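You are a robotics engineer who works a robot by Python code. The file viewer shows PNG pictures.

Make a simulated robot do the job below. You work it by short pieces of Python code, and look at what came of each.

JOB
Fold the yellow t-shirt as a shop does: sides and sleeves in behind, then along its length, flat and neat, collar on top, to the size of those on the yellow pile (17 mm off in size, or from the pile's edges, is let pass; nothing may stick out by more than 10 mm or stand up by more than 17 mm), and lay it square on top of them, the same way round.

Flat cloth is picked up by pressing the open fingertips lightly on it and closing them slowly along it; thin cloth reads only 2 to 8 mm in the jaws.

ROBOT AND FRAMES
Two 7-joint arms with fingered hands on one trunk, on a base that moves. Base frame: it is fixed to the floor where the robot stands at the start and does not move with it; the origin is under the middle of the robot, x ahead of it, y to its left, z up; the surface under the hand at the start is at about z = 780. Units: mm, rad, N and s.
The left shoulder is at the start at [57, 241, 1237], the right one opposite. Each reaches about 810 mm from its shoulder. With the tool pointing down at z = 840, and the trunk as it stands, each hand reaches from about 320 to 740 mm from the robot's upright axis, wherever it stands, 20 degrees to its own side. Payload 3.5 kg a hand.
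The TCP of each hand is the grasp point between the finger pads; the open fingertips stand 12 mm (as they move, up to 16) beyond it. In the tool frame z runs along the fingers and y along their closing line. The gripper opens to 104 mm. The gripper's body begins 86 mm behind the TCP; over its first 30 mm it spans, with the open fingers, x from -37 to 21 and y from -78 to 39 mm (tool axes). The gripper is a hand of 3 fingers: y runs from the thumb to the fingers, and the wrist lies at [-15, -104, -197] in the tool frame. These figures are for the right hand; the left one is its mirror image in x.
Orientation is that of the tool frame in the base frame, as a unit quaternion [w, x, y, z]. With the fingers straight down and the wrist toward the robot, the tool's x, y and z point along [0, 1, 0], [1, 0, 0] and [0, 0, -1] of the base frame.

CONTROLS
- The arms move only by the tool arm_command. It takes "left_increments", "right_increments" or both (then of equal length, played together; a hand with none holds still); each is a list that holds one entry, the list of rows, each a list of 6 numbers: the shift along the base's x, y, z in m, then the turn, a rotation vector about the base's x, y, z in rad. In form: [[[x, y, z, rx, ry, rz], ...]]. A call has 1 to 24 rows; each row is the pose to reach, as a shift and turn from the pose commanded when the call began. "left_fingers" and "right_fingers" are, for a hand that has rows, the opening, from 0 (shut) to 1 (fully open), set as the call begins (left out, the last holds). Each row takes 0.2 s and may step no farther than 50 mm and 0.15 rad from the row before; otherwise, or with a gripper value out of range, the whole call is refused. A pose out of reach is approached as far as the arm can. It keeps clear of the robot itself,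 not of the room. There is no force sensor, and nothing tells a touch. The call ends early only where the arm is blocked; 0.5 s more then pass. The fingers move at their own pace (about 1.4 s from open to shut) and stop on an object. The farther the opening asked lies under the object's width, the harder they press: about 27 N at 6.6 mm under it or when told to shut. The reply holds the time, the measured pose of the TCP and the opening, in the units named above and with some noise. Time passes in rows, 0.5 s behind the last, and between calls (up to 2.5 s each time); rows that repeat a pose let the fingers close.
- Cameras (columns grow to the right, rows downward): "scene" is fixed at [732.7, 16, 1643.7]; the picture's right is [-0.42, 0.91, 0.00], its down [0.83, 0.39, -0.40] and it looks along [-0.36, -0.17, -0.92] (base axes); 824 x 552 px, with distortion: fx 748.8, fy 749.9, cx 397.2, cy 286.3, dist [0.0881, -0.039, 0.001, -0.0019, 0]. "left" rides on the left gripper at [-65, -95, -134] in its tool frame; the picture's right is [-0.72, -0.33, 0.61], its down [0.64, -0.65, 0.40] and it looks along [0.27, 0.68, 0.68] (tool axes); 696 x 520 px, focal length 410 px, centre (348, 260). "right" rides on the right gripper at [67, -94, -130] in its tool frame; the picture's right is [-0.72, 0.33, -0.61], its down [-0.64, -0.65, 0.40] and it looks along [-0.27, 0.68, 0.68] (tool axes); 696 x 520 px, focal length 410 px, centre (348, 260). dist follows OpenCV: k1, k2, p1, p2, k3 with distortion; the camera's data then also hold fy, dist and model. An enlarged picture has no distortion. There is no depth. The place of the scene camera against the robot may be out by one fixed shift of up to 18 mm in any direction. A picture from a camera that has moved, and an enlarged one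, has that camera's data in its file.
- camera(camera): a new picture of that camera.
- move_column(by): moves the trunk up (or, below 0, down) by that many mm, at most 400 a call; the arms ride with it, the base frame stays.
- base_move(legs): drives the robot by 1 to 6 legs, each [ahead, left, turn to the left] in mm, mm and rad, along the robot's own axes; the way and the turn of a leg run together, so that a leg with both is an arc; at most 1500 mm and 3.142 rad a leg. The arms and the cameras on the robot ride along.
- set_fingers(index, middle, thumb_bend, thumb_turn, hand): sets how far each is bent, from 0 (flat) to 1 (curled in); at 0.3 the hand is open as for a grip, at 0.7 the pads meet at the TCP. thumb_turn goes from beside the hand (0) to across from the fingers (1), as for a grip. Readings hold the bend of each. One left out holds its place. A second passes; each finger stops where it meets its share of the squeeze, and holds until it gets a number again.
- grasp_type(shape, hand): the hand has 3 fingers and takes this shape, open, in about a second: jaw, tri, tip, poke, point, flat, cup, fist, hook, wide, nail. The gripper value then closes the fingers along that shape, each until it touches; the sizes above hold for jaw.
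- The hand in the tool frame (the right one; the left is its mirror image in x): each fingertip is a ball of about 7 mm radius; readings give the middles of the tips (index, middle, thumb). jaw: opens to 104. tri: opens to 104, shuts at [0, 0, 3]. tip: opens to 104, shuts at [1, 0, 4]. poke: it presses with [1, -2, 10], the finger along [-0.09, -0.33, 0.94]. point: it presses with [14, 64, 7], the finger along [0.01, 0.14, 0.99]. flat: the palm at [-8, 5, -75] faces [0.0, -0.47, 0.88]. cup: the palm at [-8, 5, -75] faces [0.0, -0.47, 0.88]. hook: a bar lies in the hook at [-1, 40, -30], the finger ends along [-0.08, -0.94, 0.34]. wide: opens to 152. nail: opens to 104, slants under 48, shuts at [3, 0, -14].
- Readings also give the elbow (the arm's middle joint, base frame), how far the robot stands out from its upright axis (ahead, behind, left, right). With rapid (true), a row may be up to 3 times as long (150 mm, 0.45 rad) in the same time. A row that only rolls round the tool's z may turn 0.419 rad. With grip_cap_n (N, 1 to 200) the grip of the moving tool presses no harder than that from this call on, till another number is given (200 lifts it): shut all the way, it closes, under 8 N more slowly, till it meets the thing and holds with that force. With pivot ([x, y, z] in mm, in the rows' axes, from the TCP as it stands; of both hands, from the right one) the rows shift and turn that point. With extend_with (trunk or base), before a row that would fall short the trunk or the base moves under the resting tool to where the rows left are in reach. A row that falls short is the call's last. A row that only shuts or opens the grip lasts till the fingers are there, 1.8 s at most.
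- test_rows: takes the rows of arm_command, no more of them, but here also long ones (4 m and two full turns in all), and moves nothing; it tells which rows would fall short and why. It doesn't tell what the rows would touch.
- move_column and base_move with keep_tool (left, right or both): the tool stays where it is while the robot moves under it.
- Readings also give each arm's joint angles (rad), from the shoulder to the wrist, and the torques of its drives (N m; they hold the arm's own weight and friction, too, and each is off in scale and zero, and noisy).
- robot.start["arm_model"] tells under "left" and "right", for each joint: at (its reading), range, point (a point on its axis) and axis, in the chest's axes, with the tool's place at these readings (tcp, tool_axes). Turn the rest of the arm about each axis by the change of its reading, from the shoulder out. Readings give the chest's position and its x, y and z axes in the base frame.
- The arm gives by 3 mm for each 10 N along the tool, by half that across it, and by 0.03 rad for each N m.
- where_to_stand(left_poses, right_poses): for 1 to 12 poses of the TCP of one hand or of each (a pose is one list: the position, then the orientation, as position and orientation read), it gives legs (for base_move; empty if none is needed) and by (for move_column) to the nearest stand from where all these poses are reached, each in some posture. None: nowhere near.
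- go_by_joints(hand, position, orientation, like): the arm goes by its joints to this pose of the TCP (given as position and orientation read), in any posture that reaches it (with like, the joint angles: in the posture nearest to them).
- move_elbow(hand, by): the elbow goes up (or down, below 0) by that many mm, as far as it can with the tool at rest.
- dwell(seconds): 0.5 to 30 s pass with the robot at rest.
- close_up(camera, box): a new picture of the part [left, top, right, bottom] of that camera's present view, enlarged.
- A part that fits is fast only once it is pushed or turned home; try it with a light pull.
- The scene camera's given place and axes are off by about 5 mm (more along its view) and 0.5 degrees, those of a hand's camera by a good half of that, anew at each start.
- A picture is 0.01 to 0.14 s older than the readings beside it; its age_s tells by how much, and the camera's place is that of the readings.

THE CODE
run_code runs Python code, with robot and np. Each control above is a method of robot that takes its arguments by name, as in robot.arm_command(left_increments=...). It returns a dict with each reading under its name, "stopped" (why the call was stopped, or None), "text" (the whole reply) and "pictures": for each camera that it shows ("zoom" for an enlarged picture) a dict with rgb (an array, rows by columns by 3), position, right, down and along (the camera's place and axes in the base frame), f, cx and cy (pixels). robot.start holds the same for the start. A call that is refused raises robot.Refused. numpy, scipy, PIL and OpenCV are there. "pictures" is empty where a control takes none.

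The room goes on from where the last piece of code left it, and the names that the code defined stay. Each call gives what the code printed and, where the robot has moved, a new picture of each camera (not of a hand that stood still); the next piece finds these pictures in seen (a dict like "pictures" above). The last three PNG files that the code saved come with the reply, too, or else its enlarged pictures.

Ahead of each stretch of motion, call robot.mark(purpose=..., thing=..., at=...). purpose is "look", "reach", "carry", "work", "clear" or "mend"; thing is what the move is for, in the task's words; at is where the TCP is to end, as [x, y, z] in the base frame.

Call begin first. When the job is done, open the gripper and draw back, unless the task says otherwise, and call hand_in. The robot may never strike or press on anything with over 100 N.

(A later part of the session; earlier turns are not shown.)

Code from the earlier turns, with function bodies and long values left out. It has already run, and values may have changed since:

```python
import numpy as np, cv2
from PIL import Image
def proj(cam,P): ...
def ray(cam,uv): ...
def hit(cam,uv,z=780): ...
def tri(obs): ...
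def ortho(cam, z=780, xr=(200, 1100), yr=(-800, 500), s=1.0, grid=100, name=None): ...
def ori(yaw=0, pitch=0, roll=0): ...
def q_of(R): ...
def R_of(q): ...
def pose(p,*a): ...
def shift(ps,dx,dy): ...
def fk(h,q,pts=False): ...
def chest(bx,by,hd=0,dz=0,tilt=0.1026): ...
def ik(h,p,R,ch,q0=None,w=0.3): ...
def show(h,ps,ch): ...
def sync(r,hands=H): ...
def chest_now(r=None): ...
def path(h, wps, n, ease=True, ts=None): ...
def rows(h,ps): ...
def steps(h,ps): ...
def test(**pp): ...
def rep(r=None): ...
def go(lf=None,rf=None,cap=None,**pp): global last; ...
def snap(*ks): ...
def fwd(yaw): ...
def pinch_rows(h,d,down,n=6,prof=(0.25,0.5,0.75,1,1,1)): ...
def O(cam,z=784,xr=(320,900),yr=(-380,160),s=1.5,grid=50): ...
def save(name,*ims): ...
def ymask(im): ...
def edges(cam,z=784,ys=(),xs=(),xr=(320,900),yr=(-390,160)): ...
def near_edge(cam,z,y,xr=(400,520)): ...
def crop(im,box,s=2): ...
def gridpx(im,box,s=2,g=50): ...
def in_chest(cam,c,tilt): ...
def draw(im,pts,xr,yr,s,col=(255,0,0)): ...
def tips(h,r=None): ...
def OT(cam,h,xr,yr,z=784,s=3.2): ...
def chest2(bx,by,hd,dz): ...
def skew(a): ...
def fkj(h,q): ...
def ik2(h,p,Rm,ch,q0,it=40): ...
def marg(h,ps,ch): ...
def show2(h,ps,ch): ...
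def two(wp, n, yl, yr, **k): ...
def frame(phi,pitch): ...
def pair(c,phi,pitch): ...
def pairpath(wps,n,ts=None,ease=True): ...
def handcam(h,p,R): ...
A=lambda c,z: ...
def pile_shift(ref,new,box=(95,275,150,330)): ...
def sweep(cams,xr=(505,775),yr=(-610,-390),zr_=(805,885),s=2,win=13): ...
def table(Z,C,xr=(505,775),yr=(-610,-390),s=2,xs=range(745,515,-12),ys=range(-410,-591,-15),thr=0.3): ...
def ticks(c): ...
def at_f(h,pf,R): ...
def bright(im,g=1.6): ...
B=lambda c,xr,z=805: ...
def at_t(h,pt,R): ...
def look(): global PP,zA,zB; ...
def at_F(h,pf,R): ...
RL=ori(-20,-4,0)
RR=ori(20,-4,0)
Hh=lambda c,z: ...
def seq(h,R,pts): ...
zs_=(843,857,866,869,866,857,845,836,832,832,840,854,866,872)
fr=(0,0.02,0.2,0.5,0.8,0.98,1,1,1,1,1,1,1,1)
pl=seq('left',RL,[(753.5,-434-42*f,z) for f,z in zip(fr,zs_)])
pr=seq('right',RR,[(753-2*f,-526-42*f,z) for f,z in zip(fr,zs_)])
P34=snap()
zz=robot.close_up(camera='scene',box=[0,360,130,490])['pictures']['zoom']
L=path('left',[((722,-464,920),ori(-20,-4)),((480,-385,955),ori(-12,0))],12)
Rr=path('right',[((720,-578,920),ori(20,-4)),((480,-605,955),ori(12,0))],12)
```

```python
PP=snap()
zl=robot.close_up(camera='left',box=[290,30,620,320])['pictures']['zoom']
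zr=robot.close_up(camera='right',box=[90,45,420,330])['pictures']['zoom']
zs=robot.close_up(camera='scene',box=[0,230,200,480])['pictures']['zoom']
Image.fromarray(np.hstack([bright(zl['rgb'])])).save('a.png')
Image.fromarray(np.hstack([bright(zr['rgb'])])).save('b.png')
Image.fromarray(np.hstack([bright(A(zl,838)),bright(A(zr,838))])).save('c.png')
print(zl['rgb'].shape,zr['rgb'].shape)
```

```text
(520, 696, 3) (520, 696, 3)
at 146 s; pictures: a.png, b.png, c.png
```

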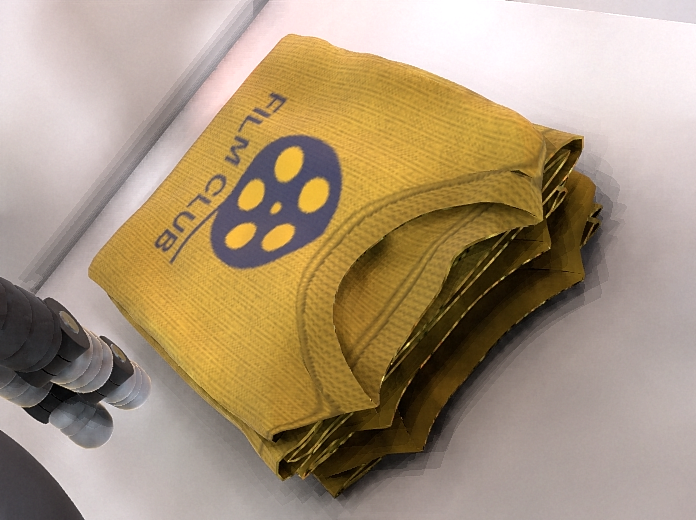

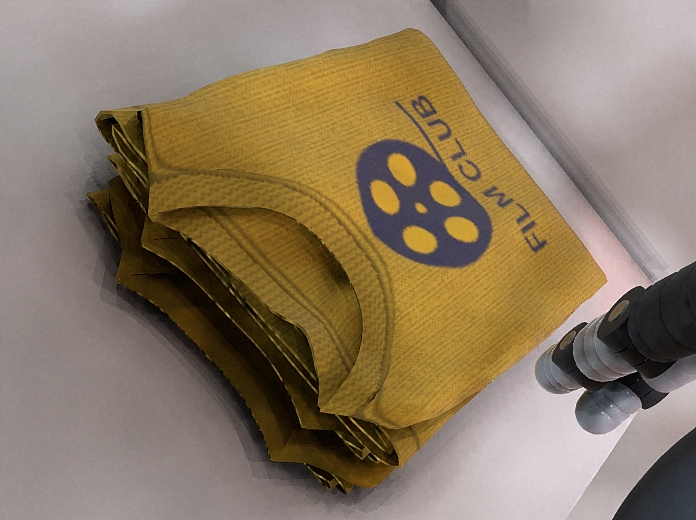

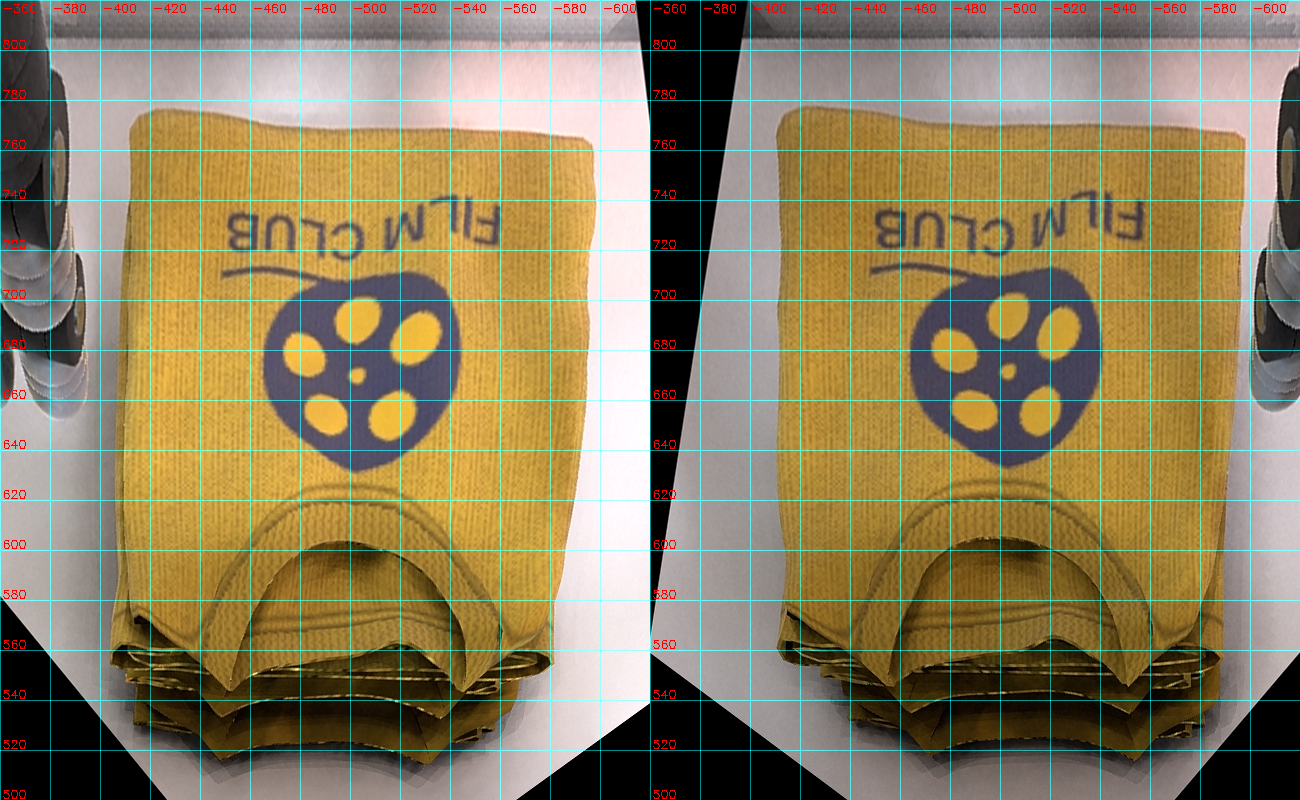

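```python
import cv2
from scipy.ndimage import uniform_filter, gaussian_filter
def samp(c,X,Y,z):
    d=np.stack([X-c['position'][0],Y-c['position'][1],np.full_like(X,z)-c['position'][2]],-1)
    a=d@np.array(c['along']); u=d@np.array(c['right'])/a*c['f']+c['cx']; v=d@np.array(c['down'])/a*c['f']+c['cy']
    g=c['rgb'].astype(np.float32)[...,:2].mean(-1)
    return cv2.remap(g,u.astype(np.float32),v.astype(np.float32),cv2.INTER_LINEAR)
xs=np.arange(790,530,-0.5); ys=np.arange(-395,-610,-0.5)
X,Y=np.meshgrid(xs,ys,indexing='ij')
zs_=np.arange(815,865,0.5); best=None
sc=[]
for z in zs_:
    a=samp(zl,X,Y,z); b=samp(zr,X,Y,z)
    a=gaussian_filter(a,0.8)-gaussian_filter(a,6); b=gaussian_filter(b,0.8)-gaussian_filter(b,6)
    s=np.max([uniform_filter(a*np.roll(b,k,0),31)/np.sqrt(uniform_filter(a*a,31)*uniform_filter(np.roll(b,k,0)**2,31)+1e-6) for k in (0,1,2,3,4)],0)
    sc.append(s)
sc=np.array(sc); Z=zs_[sc.argmax(0)]; Q=sc.max(0)
print('     ',' '.join('%5d'%y for y in range(-420,-595,-15)))
for x in range(760,545,-15):
    i=np.argmin(abs(xs-x))
    print(x,' ',' '.join(('%5.0f'%Z[i,np.argmin(abs(ys-y))] if Q[i,np.argmin(abs(ys-y))]>0.6 else '    .') for y in range(-420,-595,-15)))
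Image.fromarray(bright(zs['rgb'])).save('a.png')
```

```text
-420  -435  -450  -465  -480  -495  -510  -525  -540  -555  -570  -585
760     859   862   861   864   862   864   838   848   863   864   860   840
745     839   845   862   842   857   838   856   858   856   856   842   856
730       .   844   840   840   838   838   839   864   846   844   843   844
715       .     .   839   839   838   838   834   842   846   843   843     .
700       .     .   840   841   840   836   839   845   846   842   843     .
685       .   840   840   840   838   836   840   845   846   844   844     .
670       .   839   840   840   838   837   838   844   845   844     .     .
655       .   838   839   840   840   838   838   842   844   842     .     .
640     839   837   838   841   842   839   838   842   842   841     .     .
625     838   838   839   842   842   836   836   839   840   840     .     .
610       .   838   839   840   839   836   828   835   836   838     .     .
595       .   839   838   838   839   838   834   833   834   835     .     .
580     836   836   836   835   826   825   827   830   834   836     .     .
565     838   836   834   835   834   839   832   833   830   838   834   826
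550       .     .   832   815   818   816   816   836     .     .     .     .
at 146 s; pictures: a.png
```

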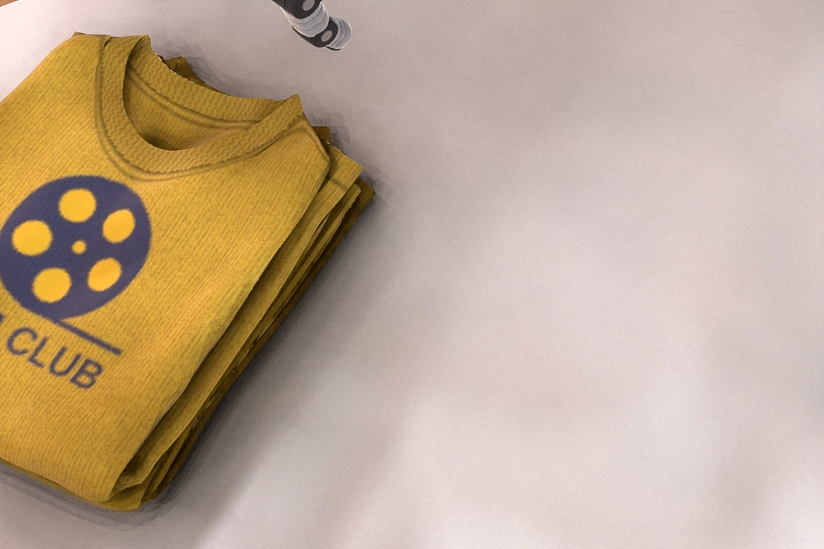

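```python
def ray(c,u,v):
    d=np.array(c['along'])+np.array(c['right'])*(u-c['cx'])/c['f']+np.array(c['down'])*(v-c['cy'])/c['f']
    return np.array(c['position'],float),d/np.linalg.norm(d)
def tri2(*obs):
    M=np.zeros((3,3));b=np.zeros(3);rs=[ray(*o) for o in obs]
    for p,d in rs:
        P=np.eye(3)-np.outer(d,d);M+=P;b+=P@p
    x=np.linalg.solve(M,b)
    return np.round(x,1),[round(float(np.linalg.norm(np.cross(x-p,d))),1) for p,d in rs]
print('far left',tri2((zl,89,272),(zr,412,28)))
print('far right',tri2((zl,290,35),(zr,606,280)))
print('collar tip L',tri2((zl,378,406),(zr,150,218)))
print('collar tip R',tri2((zl,542,222),(zr,321,411)))
print('pile top collar tip L',tri2((zl,383,428),(zr,142,246)))
print('pile top collar tip R',tri2((zl,550,247),(zr,302,428)))
print('pile bottom collar tip L',tri2((zl,422,451),(zr,118,282)))
print('pile bottom collar tip R',tri2((zl,584,279),(zr,271,460)))
print('hem corner L',tri2((zl,282,479),(zr,97,116)))
print('hem corner R',tri2((zl,583,137),(zr,399,464)))
```

```text
far left (array([ 761.3, -414.3,  843.3]), [0.1, 0.1])
far right (array([ 762.1, -596.8,  837.9]), [1.2, 1.2])
collar tip L (array([ 550.4, -452.6,  829.6]), [1.0, 1.0])
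collar tip R (array([ 554. , -551. ,  824.2]), [1.4, 1.4])
pile top collar tip L (array([ 561.4, -448.9,  797.5]), [0.0, 0.0])
pile top collar tip R (array([ 555.4, -551.1,  804.4]), [0.8, 0.8])
pile bottom collar tip L (array([ 550.6, -452.4,  779.8]), [1.1, 1.1])
pile bottom collar tip R (array([ 546.4, -552.9,  782.7]), [1.1, 1.1])
hem corner L (array([ 569.3, -402.6,  820.9]), [1.3, 1.3])
hem corner R (array([ 565.2, -589.2,  825.5]), [1.3, 1.3])
at 146 s; pictures: none, as the robot has not moved
```

Request:
hand_in()

```text
Handed in.
```

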